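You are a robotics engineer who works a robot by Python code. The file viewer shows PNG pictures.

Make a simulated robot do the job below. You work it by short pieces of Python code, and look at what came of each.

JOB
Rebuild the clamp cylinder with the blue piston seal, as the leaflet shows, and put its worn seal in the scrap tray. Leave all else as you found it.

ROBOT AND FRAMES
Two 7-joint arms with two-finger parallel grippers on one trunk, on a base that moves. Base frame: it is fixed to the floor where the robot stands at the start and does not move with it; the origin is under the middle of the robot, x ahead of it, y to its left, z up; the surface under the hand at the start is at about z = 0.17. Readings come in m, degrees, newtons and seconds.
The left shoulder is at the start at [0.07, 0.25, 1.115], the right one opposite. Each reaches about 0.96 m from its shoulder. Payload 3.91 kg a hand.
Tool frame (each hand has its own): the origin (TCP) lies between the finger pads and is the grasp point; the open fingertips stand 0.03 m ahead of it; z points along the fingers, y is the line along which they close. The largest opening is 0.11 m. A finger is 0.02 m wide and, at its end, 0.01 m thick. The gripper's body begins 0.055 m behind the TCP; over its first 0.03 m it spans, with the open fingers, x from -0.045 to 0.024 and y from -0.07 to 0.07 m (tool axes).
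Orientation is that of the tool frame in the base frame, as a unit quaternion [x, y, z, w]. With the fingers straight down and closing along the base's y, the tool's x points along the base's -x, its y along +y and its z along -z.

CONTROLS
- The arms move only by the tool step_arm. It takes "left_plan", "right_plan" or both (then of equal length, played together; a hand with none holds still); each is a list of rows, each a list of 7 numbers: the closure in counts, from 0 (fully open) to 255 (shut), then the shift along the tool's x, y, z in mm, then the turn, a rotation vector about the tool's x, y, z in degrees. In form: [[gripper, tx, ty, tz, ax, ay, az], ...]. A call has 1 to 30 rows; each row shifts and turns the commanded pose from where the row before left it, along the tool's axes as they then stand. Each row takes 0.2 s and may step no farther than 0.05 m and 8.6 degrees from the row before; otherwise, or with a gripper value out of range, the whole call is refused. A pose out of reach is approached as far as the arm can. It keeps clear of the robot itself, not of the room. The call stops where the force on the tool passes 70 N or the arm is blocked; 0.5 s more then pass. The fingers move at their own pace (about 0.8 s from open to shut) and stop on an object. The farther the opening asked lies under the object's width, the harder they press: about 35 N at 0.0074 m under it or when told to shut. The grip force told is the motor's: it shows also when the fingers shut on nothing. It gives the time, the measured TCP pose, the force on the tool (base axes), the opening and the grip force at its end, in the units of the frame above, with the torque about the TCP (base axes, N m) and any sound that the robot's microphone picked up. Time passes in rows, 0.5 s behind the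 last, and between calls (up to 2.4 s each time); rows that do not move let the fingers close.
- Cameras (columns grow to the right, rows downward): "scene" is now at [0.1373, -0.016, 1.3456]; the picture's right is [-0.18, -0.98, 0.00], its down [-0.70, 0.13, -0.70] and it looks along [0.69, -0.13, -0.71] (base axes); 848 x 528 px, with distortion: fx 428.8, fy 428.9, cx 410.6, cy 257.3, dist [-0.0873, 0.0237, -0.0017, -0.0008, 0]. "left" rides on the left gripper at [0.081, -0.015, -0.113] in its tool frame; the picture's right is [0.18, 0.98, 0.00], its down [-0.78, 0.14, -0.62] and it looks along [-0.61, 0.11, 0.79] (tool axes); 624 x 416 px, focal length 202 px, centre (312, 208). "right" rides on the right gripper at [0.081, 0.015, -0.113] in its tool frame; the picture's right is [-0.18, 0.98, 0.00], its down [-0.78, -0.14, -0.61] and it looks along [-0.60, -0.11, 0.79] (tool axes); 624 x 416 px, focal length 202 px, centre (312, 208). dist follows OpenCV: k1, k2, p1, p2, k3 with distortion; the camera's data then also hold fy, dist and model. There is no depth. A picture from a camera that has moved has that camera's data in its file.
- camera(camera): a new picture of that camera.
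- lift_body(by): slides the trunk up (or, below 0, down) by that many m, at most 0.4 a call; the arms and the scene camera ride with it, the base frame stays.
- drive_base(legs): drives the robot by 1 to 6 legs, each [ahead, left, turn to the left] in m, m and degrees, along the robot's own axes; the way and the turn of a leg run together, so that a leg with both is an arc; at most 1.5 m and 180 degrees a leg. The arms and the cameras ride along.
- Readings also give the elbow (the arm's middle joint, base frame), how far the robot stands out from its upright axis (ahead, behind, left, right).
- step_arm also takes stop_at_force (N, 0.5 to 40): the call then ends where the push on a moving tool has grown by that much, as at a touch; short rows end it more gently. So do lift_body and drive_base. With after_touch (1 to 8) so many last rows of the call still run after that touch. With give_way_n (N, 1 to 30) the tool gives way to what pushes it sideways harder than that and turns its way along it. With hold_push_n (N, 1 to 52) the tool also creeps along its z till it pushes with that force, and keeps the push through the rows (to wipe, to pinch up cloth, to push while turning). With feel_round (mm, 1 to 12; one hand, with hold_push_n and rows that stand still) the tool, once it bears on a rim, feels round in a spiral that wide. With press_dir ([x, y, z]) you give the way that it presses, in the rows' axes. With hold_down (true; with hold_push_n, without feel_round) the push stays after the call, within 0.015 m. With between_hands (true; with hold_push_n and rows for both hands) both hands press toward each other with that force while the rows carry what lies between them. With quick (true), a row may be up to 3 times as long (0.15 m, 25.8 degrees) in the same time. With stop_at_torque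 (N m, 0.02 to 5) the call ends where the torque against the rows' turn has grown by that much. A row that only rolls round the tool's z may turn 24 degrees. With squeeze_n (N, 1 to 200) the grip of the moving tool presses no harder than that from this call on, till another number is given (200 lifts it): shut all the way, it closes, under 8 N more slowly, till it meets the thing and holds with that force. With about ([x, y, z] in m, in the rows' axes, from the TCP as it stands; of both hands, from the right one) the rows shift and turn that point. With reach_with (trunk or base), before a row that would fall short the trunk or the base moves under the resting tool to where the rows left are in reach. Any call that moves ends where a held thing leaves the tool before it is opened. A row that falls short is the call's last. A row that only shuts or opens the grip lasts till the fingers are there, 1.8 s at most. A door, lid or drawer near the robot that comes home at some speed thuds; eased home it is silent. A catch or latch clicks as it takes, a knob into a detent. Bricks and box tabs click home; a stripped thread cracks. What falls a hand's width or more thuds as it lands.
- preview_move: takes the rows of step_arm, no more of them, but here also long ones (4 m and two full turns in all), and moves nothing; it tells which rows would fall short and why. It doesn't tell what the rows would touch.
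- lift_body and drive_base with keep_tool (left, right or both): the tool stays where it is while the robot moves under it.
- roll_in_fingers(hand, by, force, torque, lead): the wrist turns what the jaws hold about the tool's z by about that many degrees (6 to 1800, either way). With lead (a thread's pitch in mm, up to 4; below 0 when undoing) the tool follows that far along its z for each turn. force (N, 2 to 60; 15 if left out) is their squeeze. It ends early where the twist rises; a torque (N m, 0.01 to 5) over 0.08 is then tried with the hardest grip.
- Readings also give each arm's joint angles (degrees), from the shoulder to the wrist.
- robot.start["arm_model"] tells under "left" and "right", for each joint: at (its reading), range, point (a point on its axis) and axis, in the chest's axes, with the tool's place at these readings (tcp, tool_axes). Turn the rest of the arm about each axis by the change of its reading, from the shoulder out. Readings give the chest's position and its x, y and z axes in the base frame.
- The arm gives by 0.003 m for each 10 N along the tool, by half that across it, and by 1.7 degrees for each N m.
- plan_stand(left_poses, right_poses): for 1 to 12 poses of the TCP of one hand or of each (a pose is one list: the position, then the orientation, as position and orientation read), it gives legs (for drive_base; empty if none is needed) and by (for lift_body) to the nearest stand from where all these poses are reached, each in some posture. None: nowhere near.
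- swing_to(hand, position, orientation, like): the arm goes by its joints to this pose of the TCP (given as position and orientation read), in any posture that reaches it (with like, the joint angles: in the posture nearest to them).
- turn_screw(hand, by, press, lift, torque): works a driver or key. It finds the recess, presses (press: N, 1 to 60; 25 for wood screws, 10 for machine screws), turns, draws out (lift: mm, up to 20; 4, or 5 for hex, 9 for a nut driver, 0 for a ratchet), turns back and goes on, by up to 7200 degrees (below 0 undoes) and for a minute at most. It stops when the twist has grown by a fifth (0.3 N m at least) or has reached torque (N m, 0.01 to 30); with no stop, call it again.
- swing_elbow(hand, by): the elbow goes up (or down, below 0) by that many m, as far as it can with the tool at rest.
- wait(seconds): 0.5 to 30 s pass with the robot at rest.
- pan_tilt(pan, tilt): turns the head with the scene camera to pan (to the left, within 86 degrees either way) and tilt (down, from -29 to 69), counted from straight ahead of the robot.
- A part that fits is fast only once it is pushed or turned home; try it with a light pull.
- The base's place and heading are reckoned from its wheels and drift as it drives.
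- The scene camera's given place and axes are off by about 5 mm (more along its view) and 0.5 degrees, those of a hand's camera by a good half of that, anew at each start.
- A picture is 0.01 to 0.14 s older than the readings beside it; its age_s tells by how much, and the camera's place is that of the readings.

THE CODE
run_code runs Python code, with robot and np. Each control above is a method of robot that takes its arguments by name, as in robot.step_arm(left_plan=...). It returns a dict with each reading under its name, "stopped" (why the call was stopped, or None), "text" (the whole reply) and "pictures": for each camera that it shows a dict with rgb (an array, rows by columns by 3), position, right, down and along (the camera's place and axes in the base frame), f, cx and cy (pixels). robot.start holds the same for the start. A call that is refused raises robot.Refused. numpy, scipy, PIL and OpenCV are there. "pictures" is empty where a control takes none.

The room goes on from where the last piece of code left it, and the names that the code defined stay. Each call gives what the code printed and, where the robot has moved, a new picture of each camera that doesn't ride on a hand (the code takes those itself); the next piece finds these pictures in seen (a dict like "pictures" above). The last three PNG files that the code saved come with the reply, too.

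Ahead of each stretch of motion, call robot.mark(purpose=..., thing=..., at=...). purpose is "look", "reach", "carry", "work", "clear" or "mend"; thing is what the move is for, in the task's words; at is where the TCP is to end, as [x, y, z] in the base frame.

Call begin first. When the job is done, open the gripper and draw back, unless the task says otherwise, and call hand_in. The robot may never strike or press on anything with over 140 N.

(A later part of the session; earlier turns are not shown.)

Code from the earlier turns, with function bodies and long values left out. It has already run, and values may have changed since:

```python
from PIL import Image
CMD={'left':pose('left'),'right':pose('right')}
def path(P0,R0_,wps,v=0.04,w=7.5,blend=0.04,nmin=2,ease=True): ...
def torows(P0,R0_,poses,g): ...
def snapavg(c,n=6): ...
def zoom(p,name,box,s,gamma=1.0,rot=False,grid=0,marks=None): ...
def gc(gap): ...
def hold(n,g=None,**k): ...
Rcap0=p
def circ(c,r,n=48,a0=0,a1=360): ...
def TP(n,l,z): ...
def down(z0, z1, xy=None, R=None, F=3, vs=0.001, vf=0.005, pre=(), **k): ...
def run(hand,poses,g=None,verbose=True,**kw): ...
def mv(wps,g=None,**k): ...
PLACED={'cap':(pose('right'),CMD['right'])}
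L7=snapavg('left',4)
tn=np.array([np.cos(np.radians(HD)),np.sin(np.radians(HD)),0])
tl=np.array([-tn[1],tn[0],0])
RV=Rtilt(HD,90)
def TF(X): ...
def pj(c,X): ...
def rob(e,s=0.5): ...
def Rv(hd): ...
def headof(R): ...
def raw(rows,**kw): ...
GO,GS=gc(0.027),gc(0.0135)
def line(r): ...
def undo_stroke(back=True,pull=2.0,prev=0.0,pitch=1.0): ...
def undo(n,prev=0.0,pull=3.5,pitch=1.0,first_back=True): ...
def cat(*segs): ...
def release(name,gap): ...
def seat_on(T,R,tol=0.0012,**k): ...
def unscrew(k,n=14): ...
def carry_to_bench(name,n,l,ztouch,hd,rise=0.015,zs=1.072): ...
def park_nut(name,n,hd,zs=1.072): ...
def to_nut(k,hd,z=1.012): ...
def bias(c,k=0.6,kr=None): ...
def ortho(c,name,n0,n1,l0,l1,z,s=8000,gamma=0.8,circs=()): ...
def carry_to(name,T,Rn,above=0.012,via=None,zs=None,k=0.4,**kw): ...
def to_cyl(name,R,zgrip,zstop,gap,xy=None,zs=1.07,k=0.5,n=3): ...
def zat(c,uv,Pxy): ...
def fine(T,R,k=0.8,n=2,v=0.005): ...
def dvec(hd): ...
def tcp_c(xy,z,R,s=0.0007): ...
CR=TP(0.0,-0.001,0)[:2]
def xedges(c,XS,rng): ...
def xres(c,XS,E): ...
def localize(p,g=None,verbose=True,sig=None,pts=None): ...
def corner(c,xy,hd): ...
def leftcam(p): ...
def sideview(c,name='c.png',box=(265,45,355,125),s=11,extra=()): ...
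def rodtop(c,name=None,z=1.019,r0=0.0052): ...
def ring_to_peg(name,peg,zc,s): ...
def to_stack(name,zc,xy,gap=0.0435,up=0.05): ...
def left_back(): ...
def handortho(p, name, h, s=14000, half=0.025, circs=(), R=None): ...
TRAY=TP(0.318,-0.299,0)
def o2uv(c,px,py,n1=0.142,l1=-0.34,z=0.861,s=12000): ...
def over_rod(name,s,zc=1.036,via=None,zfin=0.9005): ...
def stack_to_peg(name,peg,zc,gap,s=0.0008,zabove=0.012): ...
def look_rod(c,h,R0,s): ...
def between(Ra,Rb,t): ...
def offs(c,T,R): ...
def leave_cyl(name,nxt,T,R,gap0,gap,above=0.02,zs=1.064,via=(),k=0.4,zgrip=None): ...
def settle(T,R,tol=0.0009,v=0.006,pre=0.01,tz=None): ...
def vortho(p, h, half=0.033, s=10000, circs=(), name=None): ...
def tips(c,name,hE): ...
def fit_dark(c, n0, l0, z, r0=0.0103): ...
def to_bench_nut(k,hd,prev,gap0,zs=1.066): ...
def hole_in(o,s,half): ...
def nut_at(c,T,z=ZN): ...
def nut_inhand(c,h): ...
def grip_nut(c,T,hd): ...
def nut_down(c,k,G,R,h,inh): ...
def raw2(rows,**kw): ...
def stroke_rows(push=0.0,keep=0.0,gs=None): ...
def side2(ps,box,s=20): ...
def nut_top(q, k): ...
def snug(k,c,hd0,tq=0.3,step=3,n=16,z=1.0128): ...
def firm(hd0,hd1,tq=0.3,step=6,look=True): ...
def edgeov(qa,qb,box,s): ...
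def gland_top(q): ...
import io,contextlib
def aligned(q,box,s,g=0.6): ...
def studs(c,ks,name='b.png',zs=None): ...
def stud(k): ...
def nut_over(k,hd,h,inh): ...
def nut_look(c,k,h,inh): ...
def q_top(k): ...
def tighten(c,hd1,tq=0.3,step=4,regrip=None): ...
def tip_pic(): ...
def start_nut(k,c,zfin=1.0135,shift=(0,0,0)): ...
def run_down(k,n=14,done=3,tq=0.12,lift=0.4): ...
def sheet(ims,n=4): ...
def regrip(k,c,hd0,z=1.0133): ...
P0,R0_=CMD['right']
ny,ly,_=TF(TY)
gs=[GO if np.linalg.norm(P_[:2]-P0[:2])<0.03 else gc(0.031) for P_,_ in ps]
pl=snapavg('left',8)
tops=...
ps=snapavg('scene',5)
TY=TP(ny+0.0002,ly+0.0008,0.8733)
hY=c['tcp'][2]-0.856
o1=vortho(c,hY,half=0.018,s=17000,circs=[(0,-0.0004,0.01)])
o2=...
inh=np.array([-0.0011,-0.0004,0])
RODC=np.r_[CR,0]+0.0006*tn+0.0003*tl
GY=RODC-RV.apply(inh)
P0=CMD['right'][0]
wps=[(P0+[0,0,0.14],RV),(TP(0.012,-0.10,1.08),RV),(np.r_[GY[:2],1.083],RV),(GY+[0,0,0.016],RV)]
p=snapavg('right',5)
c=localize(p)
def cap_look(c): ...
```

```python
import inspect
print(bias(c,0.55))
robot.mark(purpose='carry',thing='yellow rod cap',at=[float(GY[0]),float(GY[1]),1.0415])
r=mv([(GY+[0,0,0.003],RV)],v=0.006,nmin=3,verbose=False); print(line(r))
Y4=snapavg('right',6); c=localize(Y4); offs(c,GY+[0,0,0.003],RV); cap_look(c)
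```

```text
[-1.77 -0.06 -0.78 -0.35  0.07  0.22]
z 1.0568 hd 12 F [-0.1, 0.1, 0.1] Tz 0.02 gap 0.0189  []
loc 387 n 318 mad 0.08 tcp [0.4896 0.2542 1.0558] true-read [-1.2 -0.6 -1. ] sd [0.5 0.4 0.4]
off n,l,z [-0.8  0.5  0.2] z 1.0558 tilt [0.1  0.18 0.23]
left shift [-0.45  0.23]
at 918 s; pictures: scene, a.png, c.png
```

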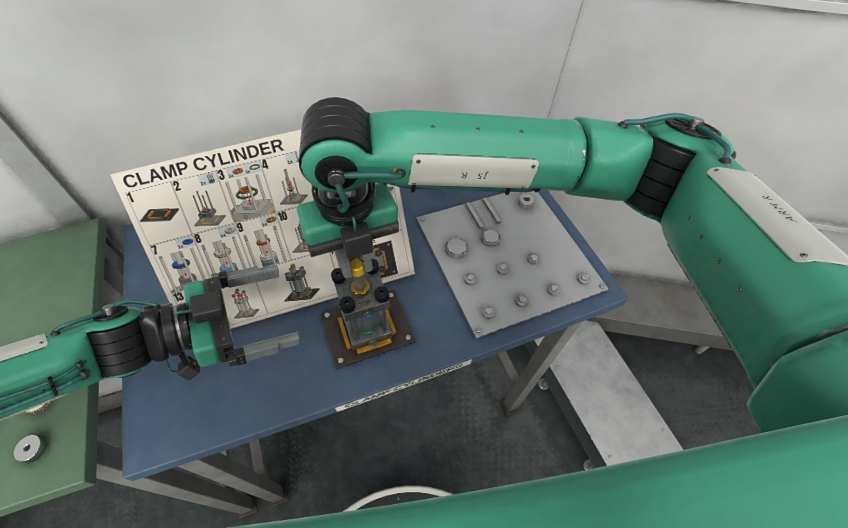

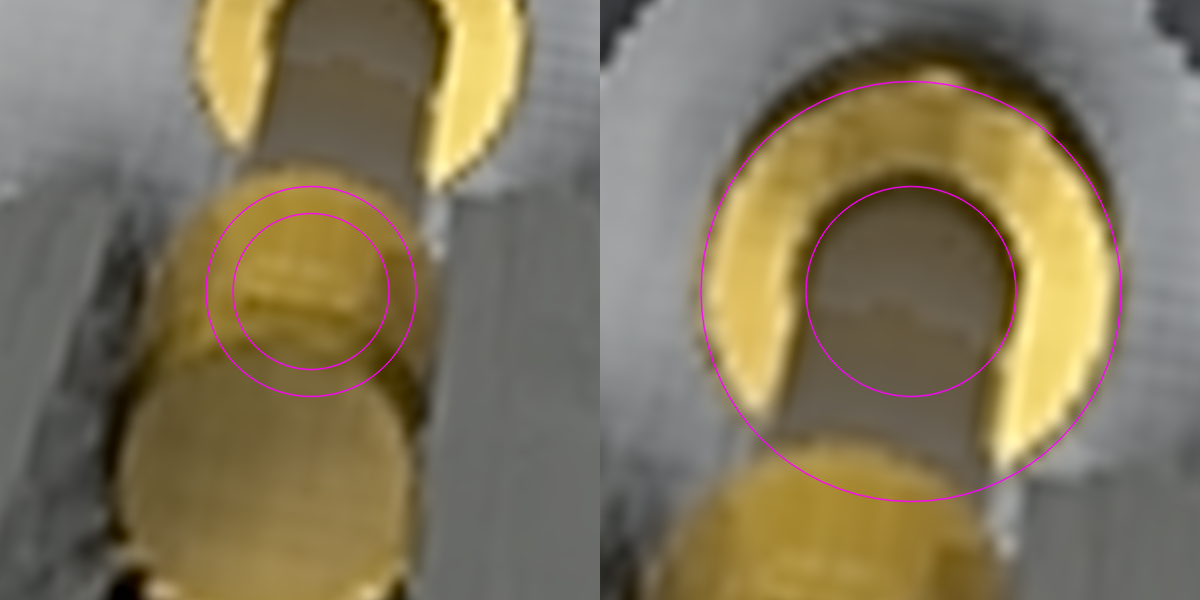

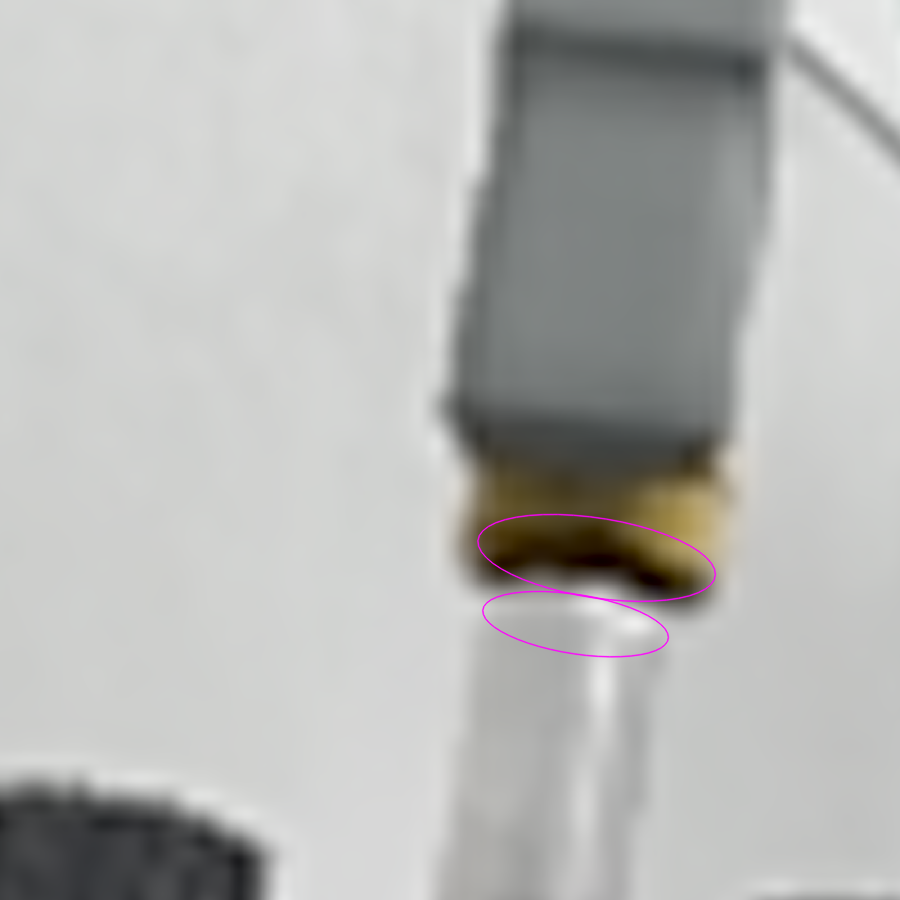

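```python
print(bias(c,0.75))
r=down(1.0545,1.0405,xy=GY,R=RV,F=4,vs=0.001,verbose=False); print(line(r)); print(CMD['right'][0])
Y5=snapavg('right',6); c=localize(Y5); offs(c,np.r_[GY[:2],1.0415],RV); cap_look(c)
```

```text
[-0.87  0.28  0.19  0.1   0.18  0.23]
z 1.0438 hd 12 F [-0.8, 0.5, 0.2] Tz 0.02 gap 0.0189  []
[0.4905 0.2539 1.0405]
loc 389 n 316 mad 0.08 tcp [0.4908 0.2546 1.0426] true-read [-0.6  0.7 -1.2] sd [0.5 0.4 0.4]
off n,l,z [0.4 0.6 1.1] z 1.0426 tilt [-0.05 -0.3  -0.27]
left shift [-0.49  0.18]
at 921 s; pictures: scene, a.png, c.png
```

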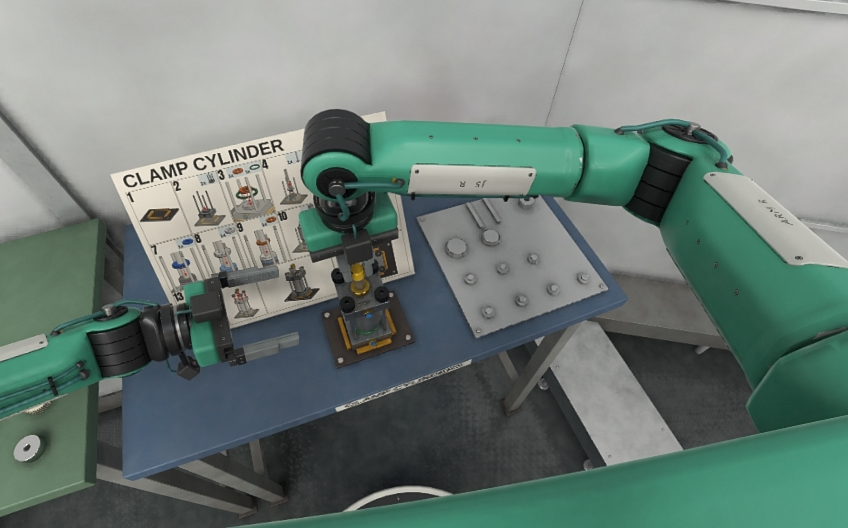

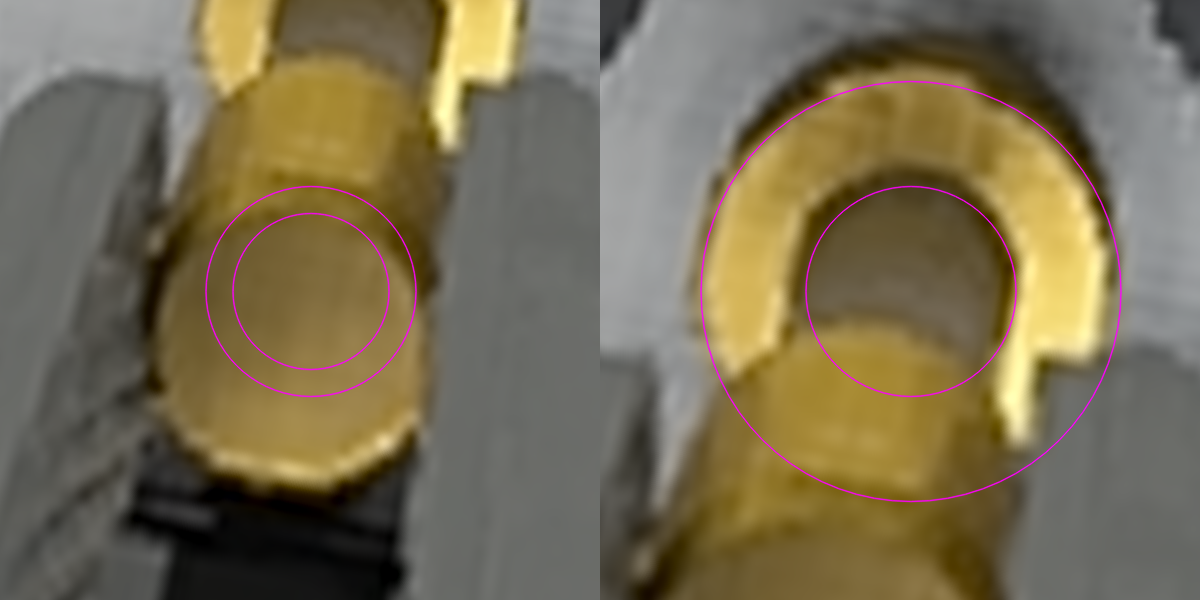

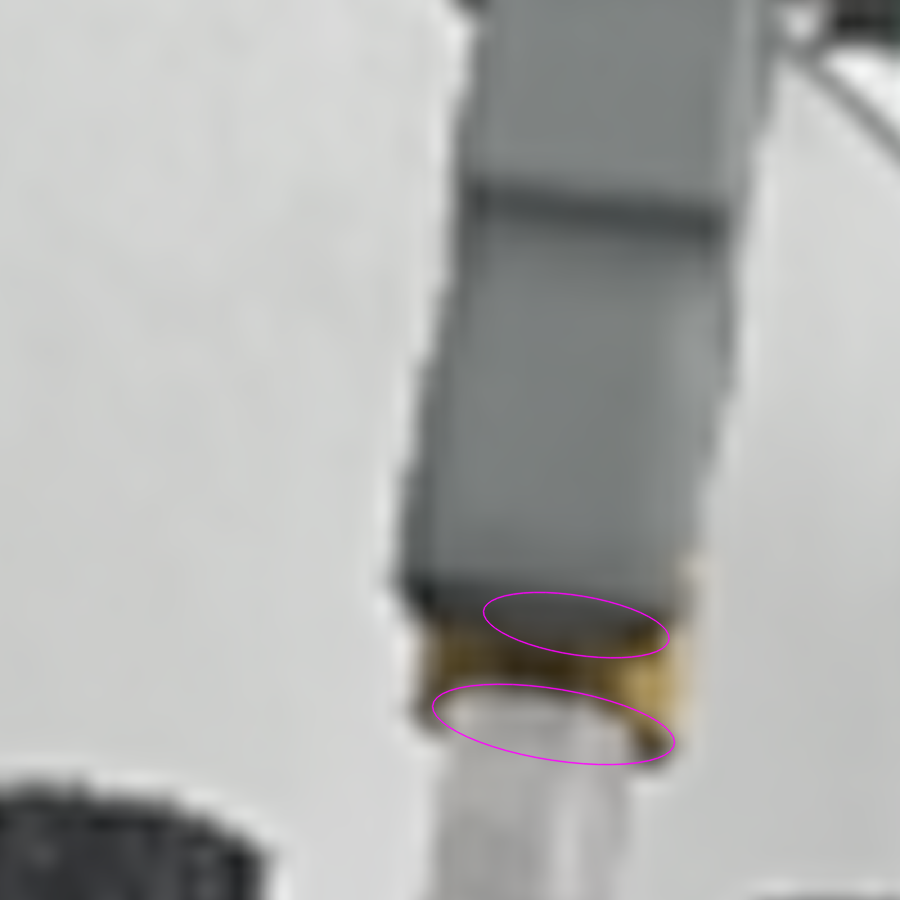

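```python
robot.mark(purpose='work',thing='yellow rod cap',at=[float(GY[0]),float(GY[1]),1.041])
z=CMD['right'][0][2]
r=down(z,z-0.009,F=14,vs=0.0008,verbose=False); print(line(r)); print(CMD['right'][0]); print(r['text'][:1500])
Y6=snapavg('right',6); c=localize(Y6); offs(c,np.r_[GY[:2],1.0415],RV); cap_look(c)
```

```text
z 1.0404 hd 12 F [-0.8, -0.8, 2.2] Tz -0.02 gap 0.0189 stopped in row 9 (right hand): the force on the tool changed by as much as was asked; the commanded pose now lies on the row's line, as far along as the tool got ['heard: snap']
[0.4905 0.2539 1.0404]
time: 923.8
left_position: [0.467, 0.389, 0.9885]
left_orientation: [0.472, 0.617, -0.384, 0.499]
left_ft_force: [0.3, 0.2, 1.0]
left_ft_torque: [0.0, -0.03, 0.03]
left_finger_gap: 0.1096
left_grip_force: 0.0
left_joint angles: [44.5, 63.8, -84.4, 114.0, -4.9, 20.7, 54.9]
left_elbow: [0.217, 0.8362, 1.1833]
right_position: [0.4911, 0.2548, 1.0404]
right_orientation: [0.995, 0.104, 0.002, 0.001]
right_ft_force: [-0.8, -0.8, 2.2]
right_ft_torque: [-0.01, 0.04, -0.02]
right_finger_gap: 0.0189
right_grip_force: 35.6
right_joint angles: [71.4, 17.5, -82.9, 106.2, -107.2, 96.1, 74.7]
right_elbow: [0.4461, -0.1156, 1.2009]
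right joints allow a turn about the tool's z of: [100.0, -250.0]
trunk travel left (down, up): [-0.756, 0.184]
robot x, y, heading: [0.0087, 0.2388, -0.3]
stands out: [0.589, 0.29, 0.677, 0.414]
chest position: [0.0146, 0.2397, 1.3211]
chest axes: [[1.0, -0.0013, -0.0031], [0.0013, 1.0, -0.0011], [0.0031, 0.0011, 1.0]]
head pan, tilt: [-8.0, 55.0]
heard: snap
stopped in row 9 (right hand): the force on the tool changed by as much as was asked; the commanded pose now lies on the row's line, as far along as the tool got
loc 391 n 316 mad 0.08 tcp [0.4911 0.2545 1.041 ] true-read [-0.  -0.3  0.6] sd [0.5 0.4 0.4]
off n,l,z [ 0.7  0.5 -0.5] z 1.0410 tilt [-0.15 -0.2  -0.27]
left shift [-0.11 -0.18]
at 924 s; pictures: scene, a.png, c.png
```

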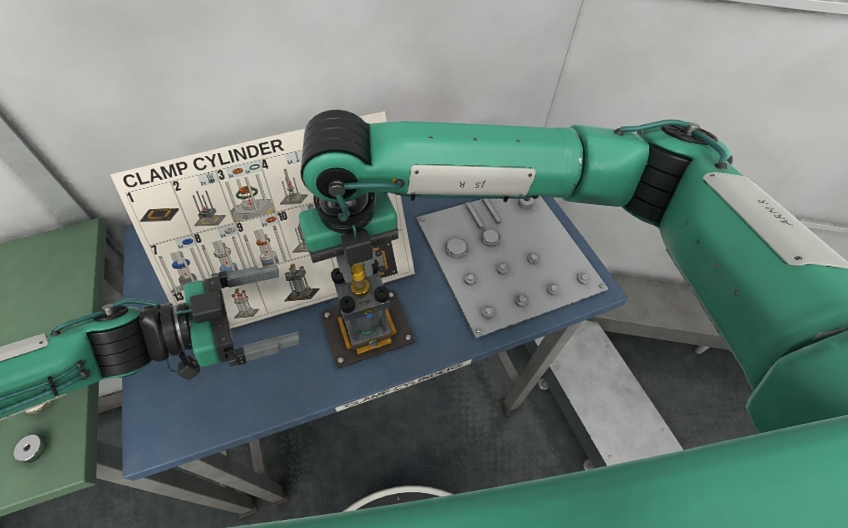

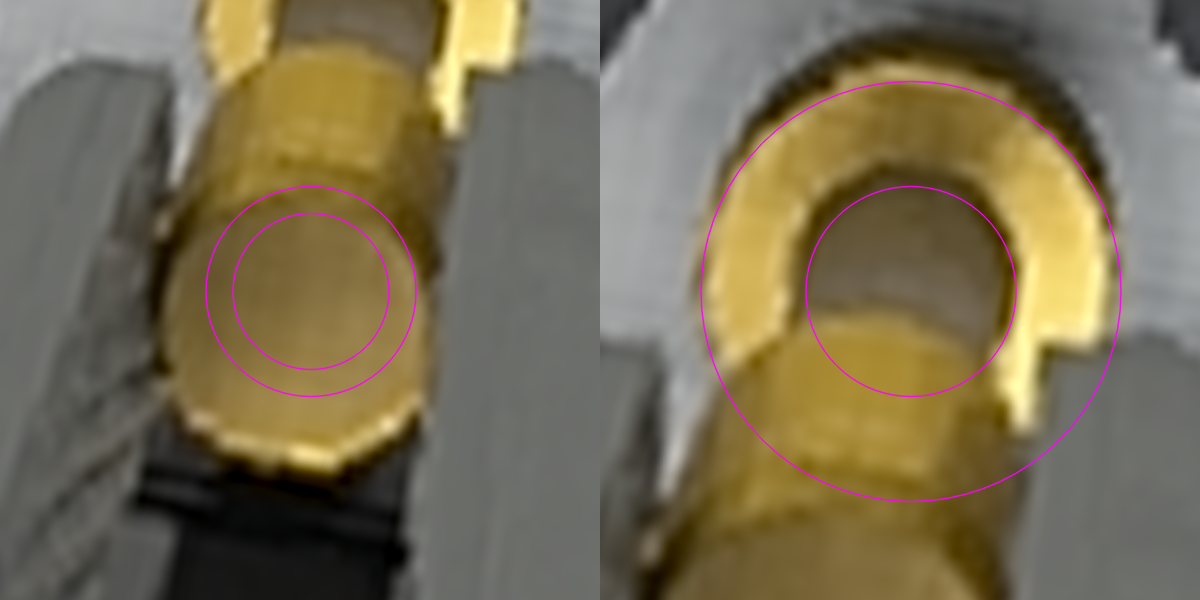

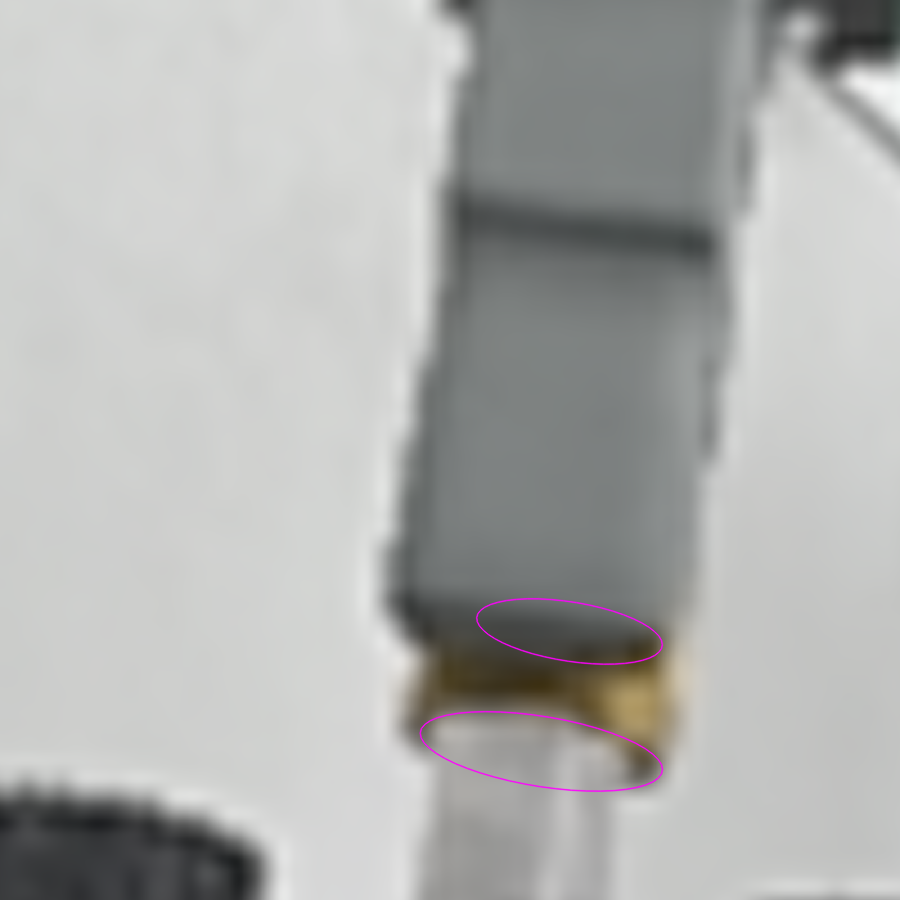

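```python
P0=CMD['right'][0].copy()
robot.mark(purpose='work',thing='yellow rod cap (light pull check)',at=[float(P0[0]),float(P0[1]),float(P0[2]+0.005)])
r=run('right',[(P0+[0,0,0.005*(i+1)/4],RV) for i in range(4)]+[(P0+[0,0,0.005],RV)]*2,stop_at_force=9,verbose=False); print(line(r))
Y7=snapavg('right',6); c=localize(Y7); offs(c,np.r_[GY[:2],1.0415],RV)
q=snapavg('left',6); aligned(q,(255,135,345,200),10)
```

```text
z 1.0458 hd 12 F [-0.8, -0.7, -2.3] Tz -0.02 gap 0.0189  []
loc 393 n 317 mad 0.07 tcp [0.4908 0.2539 1.0446] true-read [-0.5  0.5 -1.2] sd [0.5 0.4 0.4]
off n,l,z [ 0.3 -0.1  3.1] z 1.0446 tilt [-0.03 -0.18 -0.27]
at 925 s; pictures: scene, c.png
```

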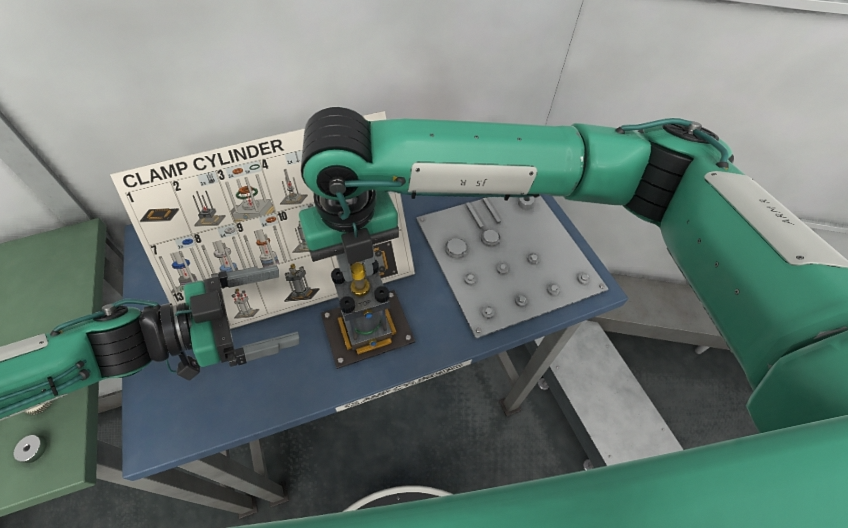

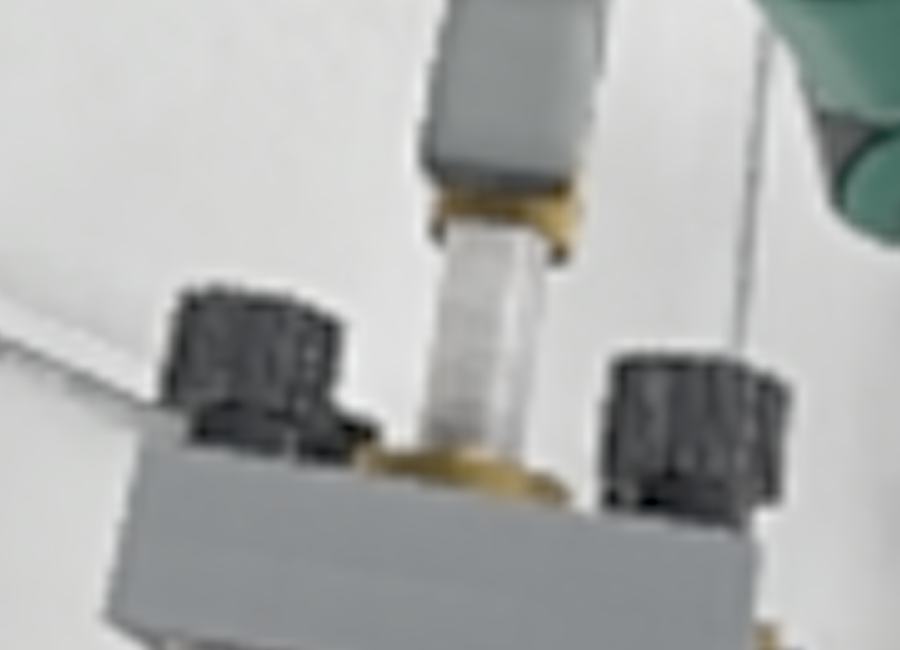

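```python
robot.mark(purpose='work',thing='yellow rod cap (set the rod back)',at=[float(P0[0]),float(P0[1]),1.041])
z=CMD['right'][0][2]
r=down(z,z-0.010,F=8,vs=0.001,verbose=False); print(line(r)); print(CMD['right'][0])
Y8=snapavg('right',6); c=localize(Y8); offs(c,np.r_[GY[:2],1.0415],RV)
print(TF(c['tcp']), TF(RODC))
```

```text
z 1.0410 hd 12 F [-0.3, -0.7, -1.1] Tz -0.02 gap 0.0189 stopped in row 11 (right hand): the force on the tool changed by as much as was asked; the commanded pose now lies on the row's line, as far along as the tool got []
[0.4905 0.2539 1.041 ]
loc 395 n 317 mad 0.07 tcp [0.4904 0.2541 1.0412] true-read [-1.1  0.   0.2] sd [0.5 0.4 0.4]
off n,l,z [-0.   0.2 -0.3] z 1.0412 tilt [-0.11 -0.16 -0.27]
[ 0.0017 -0.0009  1.0412] [ 0.0006 -0.0007  0.    ]
at 928 s; pictures: scene
```

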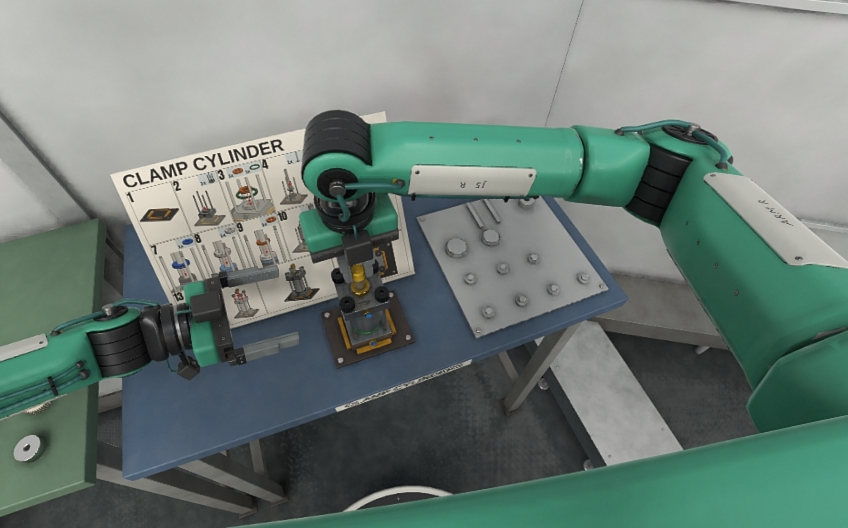

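```python
P0=CMD['right'][0].copy()
END=TP(-0.07,-0.20,1.14)
poses=path(P0,RV,[(P0+[0,0,0.06],RV),(END,RV)],v=0.035,w=7.5,blend=0.03,nmin=2,ease=True)
rows=torows(P0,RV,poses,0)
pv=robot.preview_move(right_plan=rows); print(pv['text'][:600]); 
print(len(rows), np.round([TF(p[0]) for p in poses],3))
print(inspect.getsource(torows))
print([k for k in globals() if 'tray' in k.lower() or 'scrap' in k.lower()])
```

```text
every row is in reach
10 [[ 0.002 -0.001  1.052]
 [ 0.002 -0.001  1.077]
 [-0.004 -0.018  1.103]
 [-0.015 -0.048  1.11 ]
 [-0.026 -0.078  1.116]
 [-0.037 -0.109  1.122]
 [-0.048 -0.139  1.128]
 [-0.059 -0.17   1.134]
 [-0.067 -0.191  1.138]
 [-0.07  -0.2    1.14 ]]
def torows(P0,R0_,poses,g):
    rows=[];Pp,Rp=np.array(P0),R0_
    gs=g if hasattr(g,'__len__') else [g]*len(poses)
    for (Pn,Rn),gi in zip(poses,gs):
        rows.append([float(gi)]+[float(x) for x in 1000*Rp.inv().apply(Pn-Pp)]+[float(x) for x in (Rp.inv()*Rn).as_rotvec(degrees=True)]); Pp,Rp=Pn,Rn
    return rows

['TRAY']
at 928 s; pictures: scene
```

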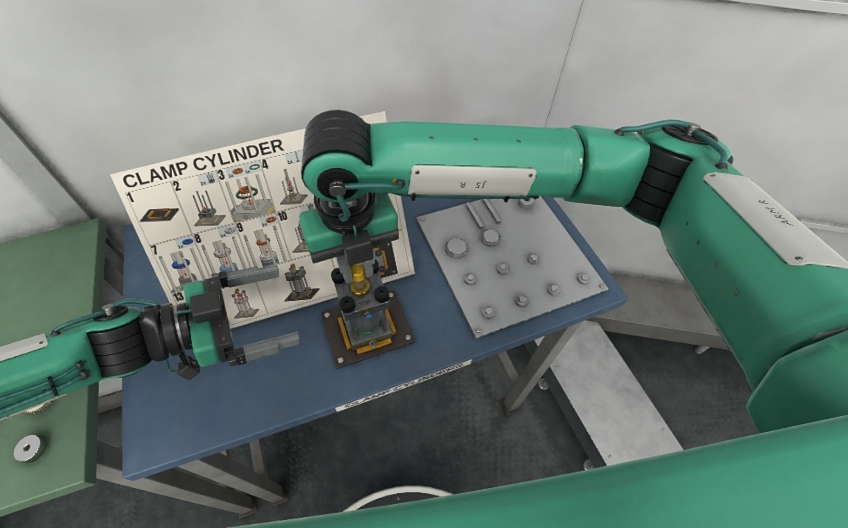

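```python
robot.mark(purpose='clear',thing='yellow rod cap',at=[float(x) for x in END])
pp=[(P0,RV)]*3+poses
gs=[gc(0.045)]*3+[gc(0.06),gc(0.08)]+[0]*(len(poses)-2)
r=run('right',pp,g=gs,verbose=False); print(line(r))
print(TRAY, TF(np.r_[TRAY[:2],0.85]) if len(TRAY)>=2 else '')
S=snapavg('scene',6); zoom(S,'a.png',(300,230,430,380),7,0.8)
Rr=snapavg('right',6); zoom(Rr,'b.png',(0,0,624,416),2,0.8)
q=snapavg('left',6); zoom(q,'c.png',(210,90,400,260),5,0.7,rot=True)
```

```text
z 1.1385 hd 12 F [0.2, 0.1, 0.2] Tz 0.02 gap 0.1099  []
[0.8622 0.0289 0.    ] [ 0.318 -0.299  0.85 ]
at 931 s; pictures: scene, a.png, b.png, c.png
```

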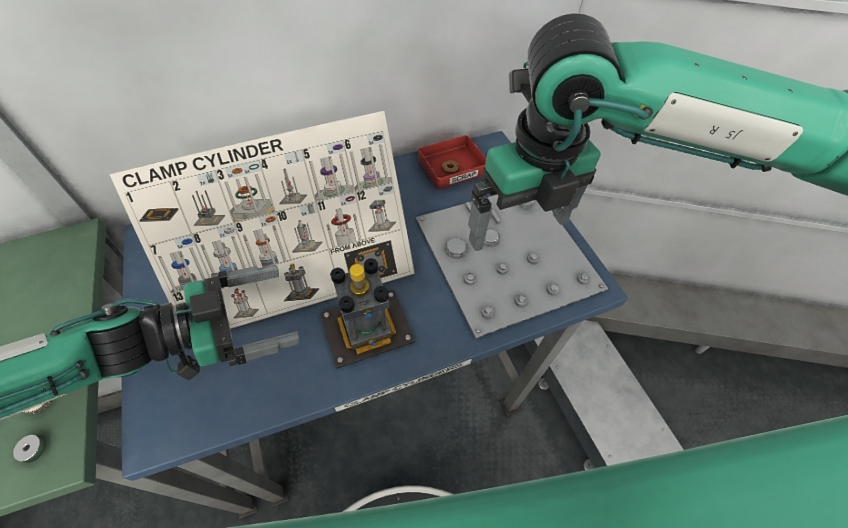

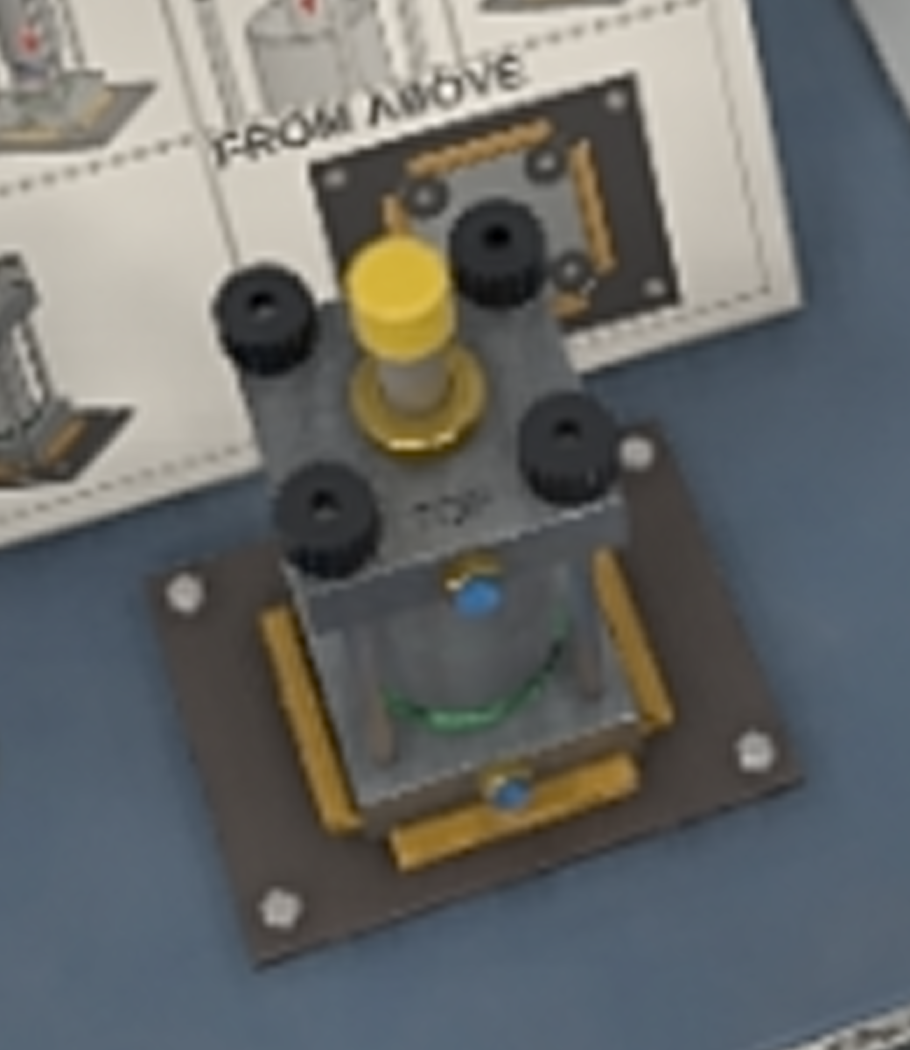

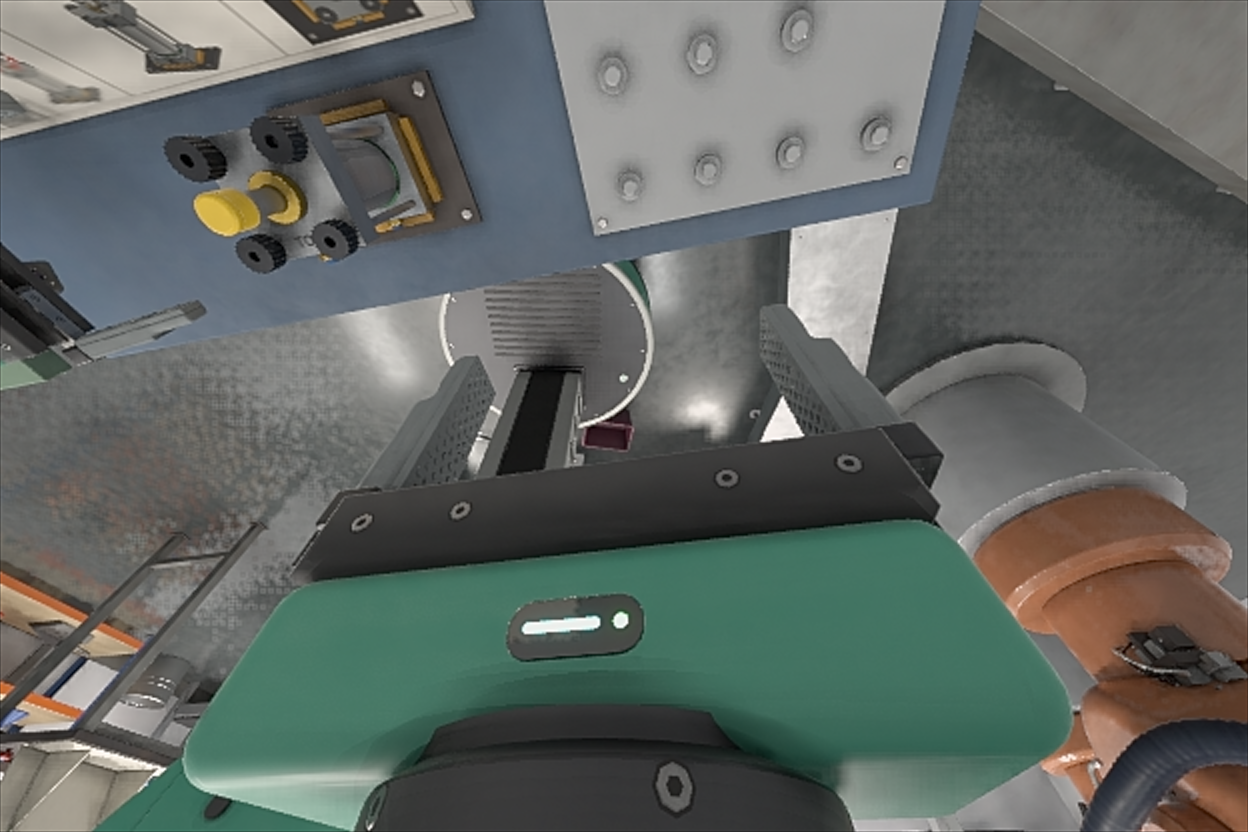

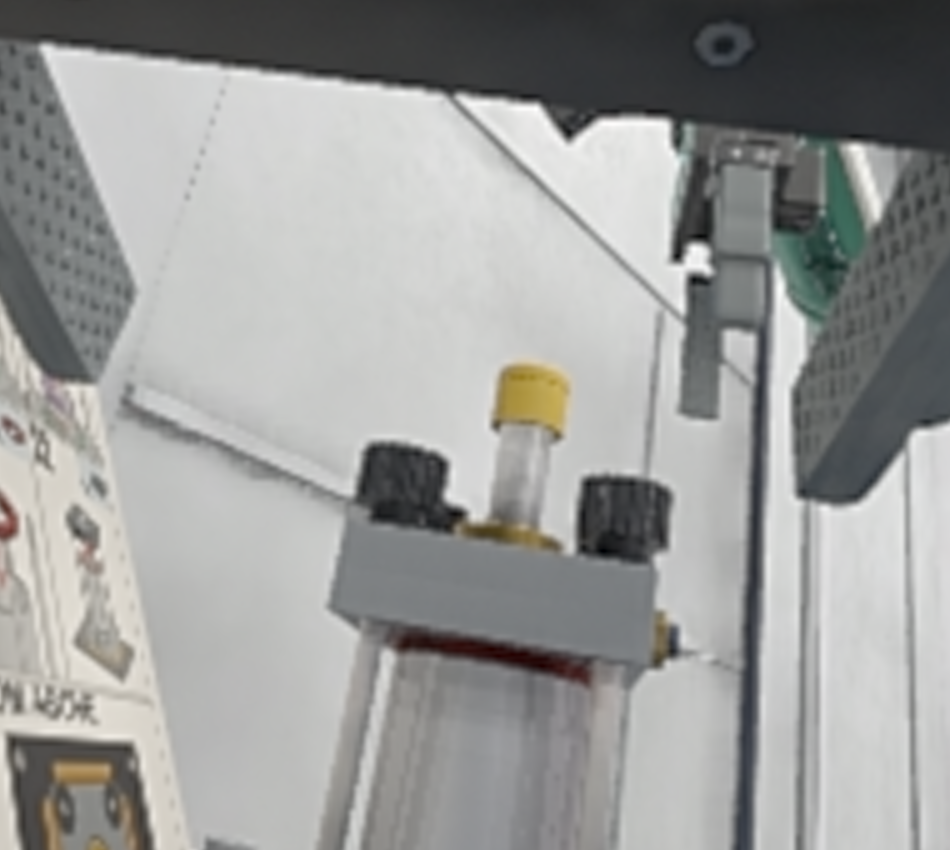

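```python
PL,RL_=CMD['left']
ENDL=PL+0.07*tl+np.array([0,0,0.05])-0.04*tn
poses=path(PL,RL_,[(ENDL,RL_)],v=0.03,w=7.5,blend=0.03,nmin=3,ease=True)
pv=robot.preview_move(left_plan=torows(PL,RL_,poses,0)); print(pv['text'][:300])
if 'every row is in reach' in pv['text']:
    robot.mark(purpose='clear',thing='clamp cylinder',at=[float(x) for x in ENDL])
    r=run('left',poses,g=0)
S=snapavg('scene',6); zoom(S,'a.png',(400,120,640,350),4,0.8)
Image.fromarray(robot.start['pictures']['scene']['rgb']).resize((1272,792),Image.LANCZOS).save('b.png')
q=snapavg('left',6); zoom(q,'c.png',(180,110,420,330),4,0.7,rot=True)
```

```text
every row is in reach
t 933.4 stopped False | pos [0.4139 0.4508 1.0353] head 105.1 el 168.1 | F [0.4, 0.1, 0.1] T [0.0, -0.03, -0.01] gap 0.1096 grip 0.1 | J [ 42  79 -82 124  -2  26  53] chest z 1.3205
   meas-cmd mm [ 0.4  2.6 -3.2] deg [-0.15  0.07  0.08]
at 933 s; pictures: scene, a.png, b.png, c.png
```

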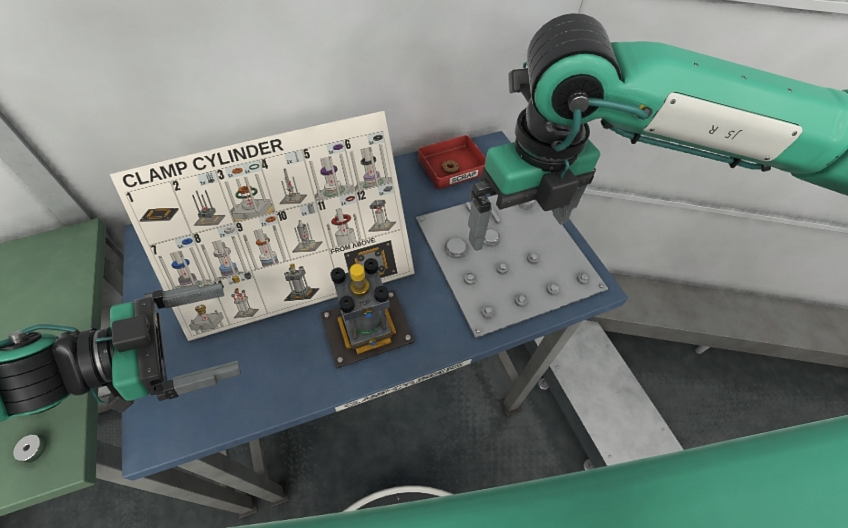

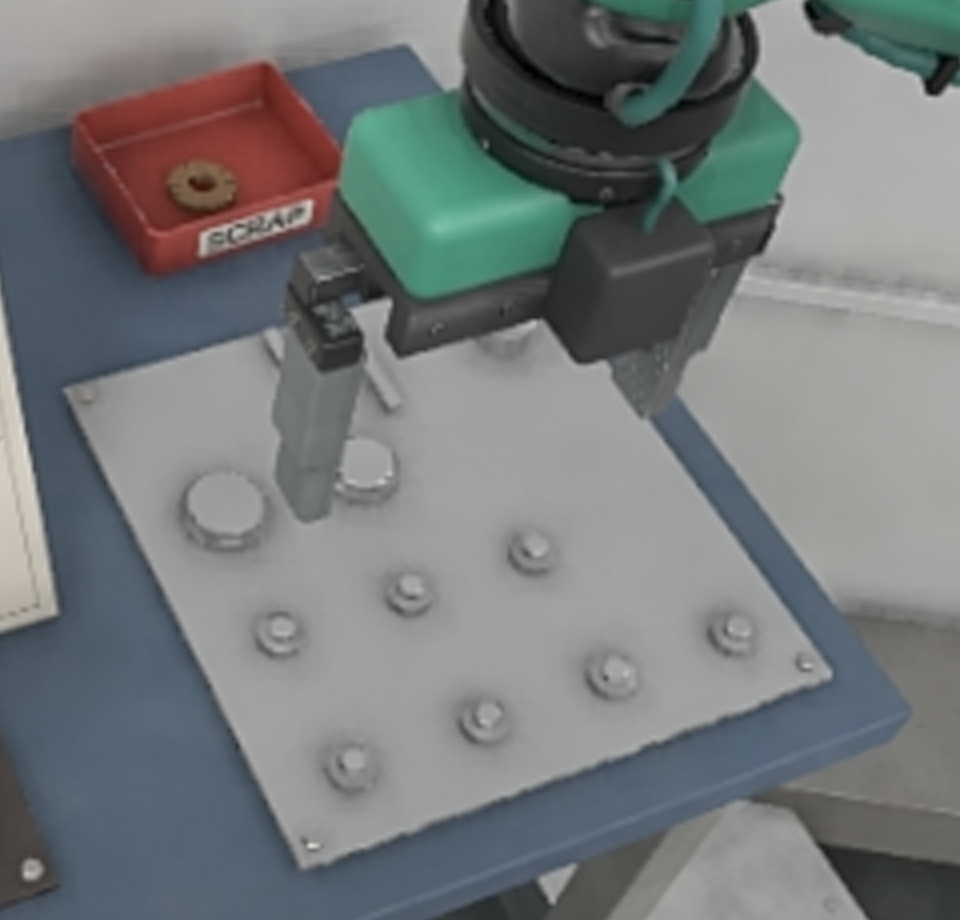

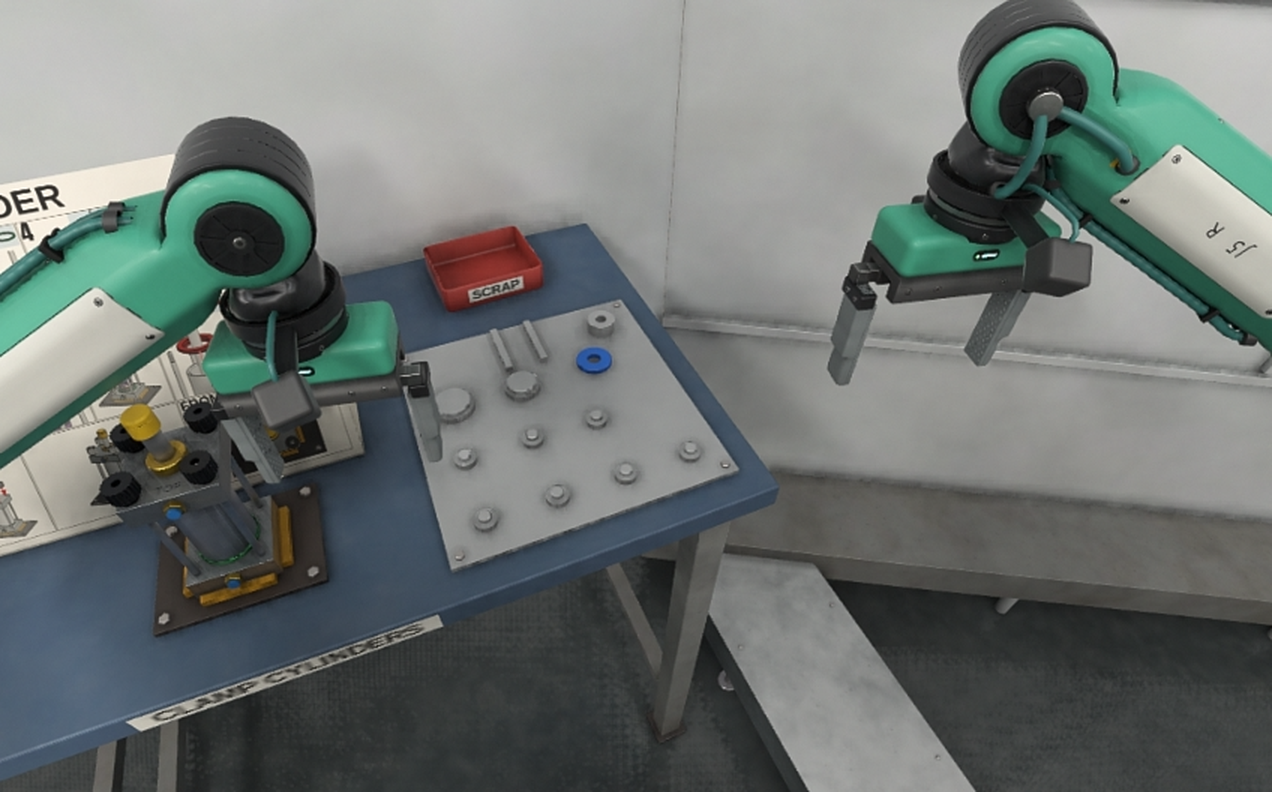

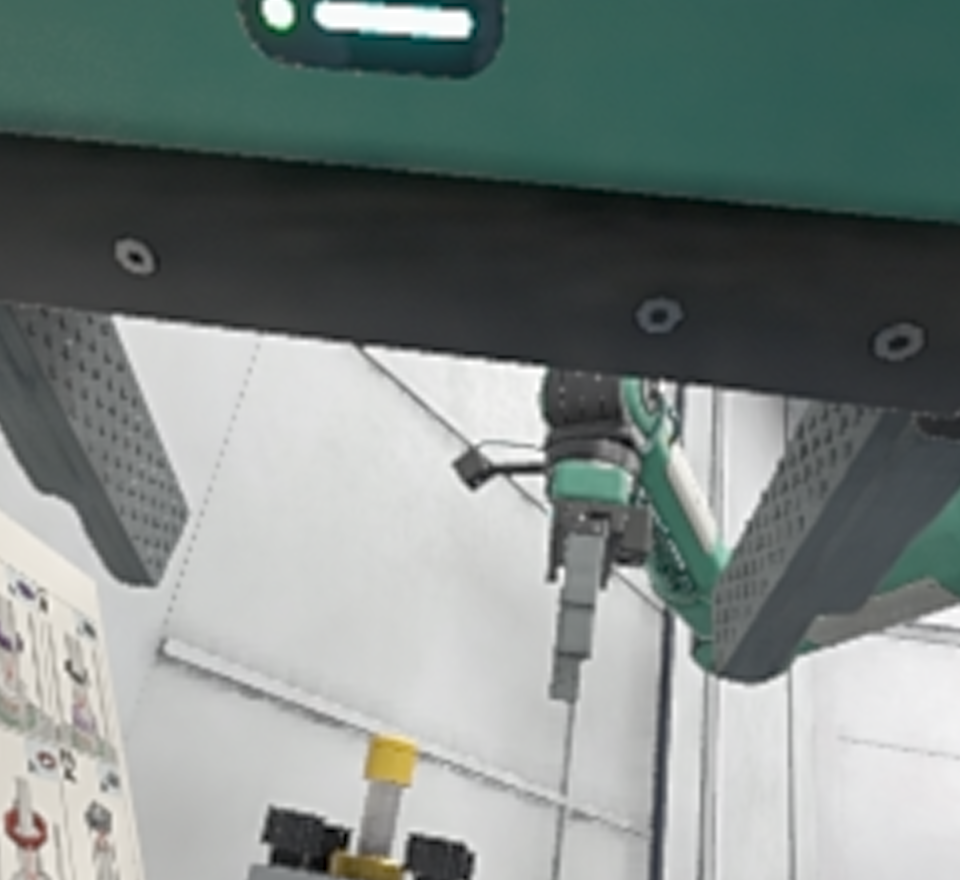

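Request:
hand_in()

```text
Handed in.
```

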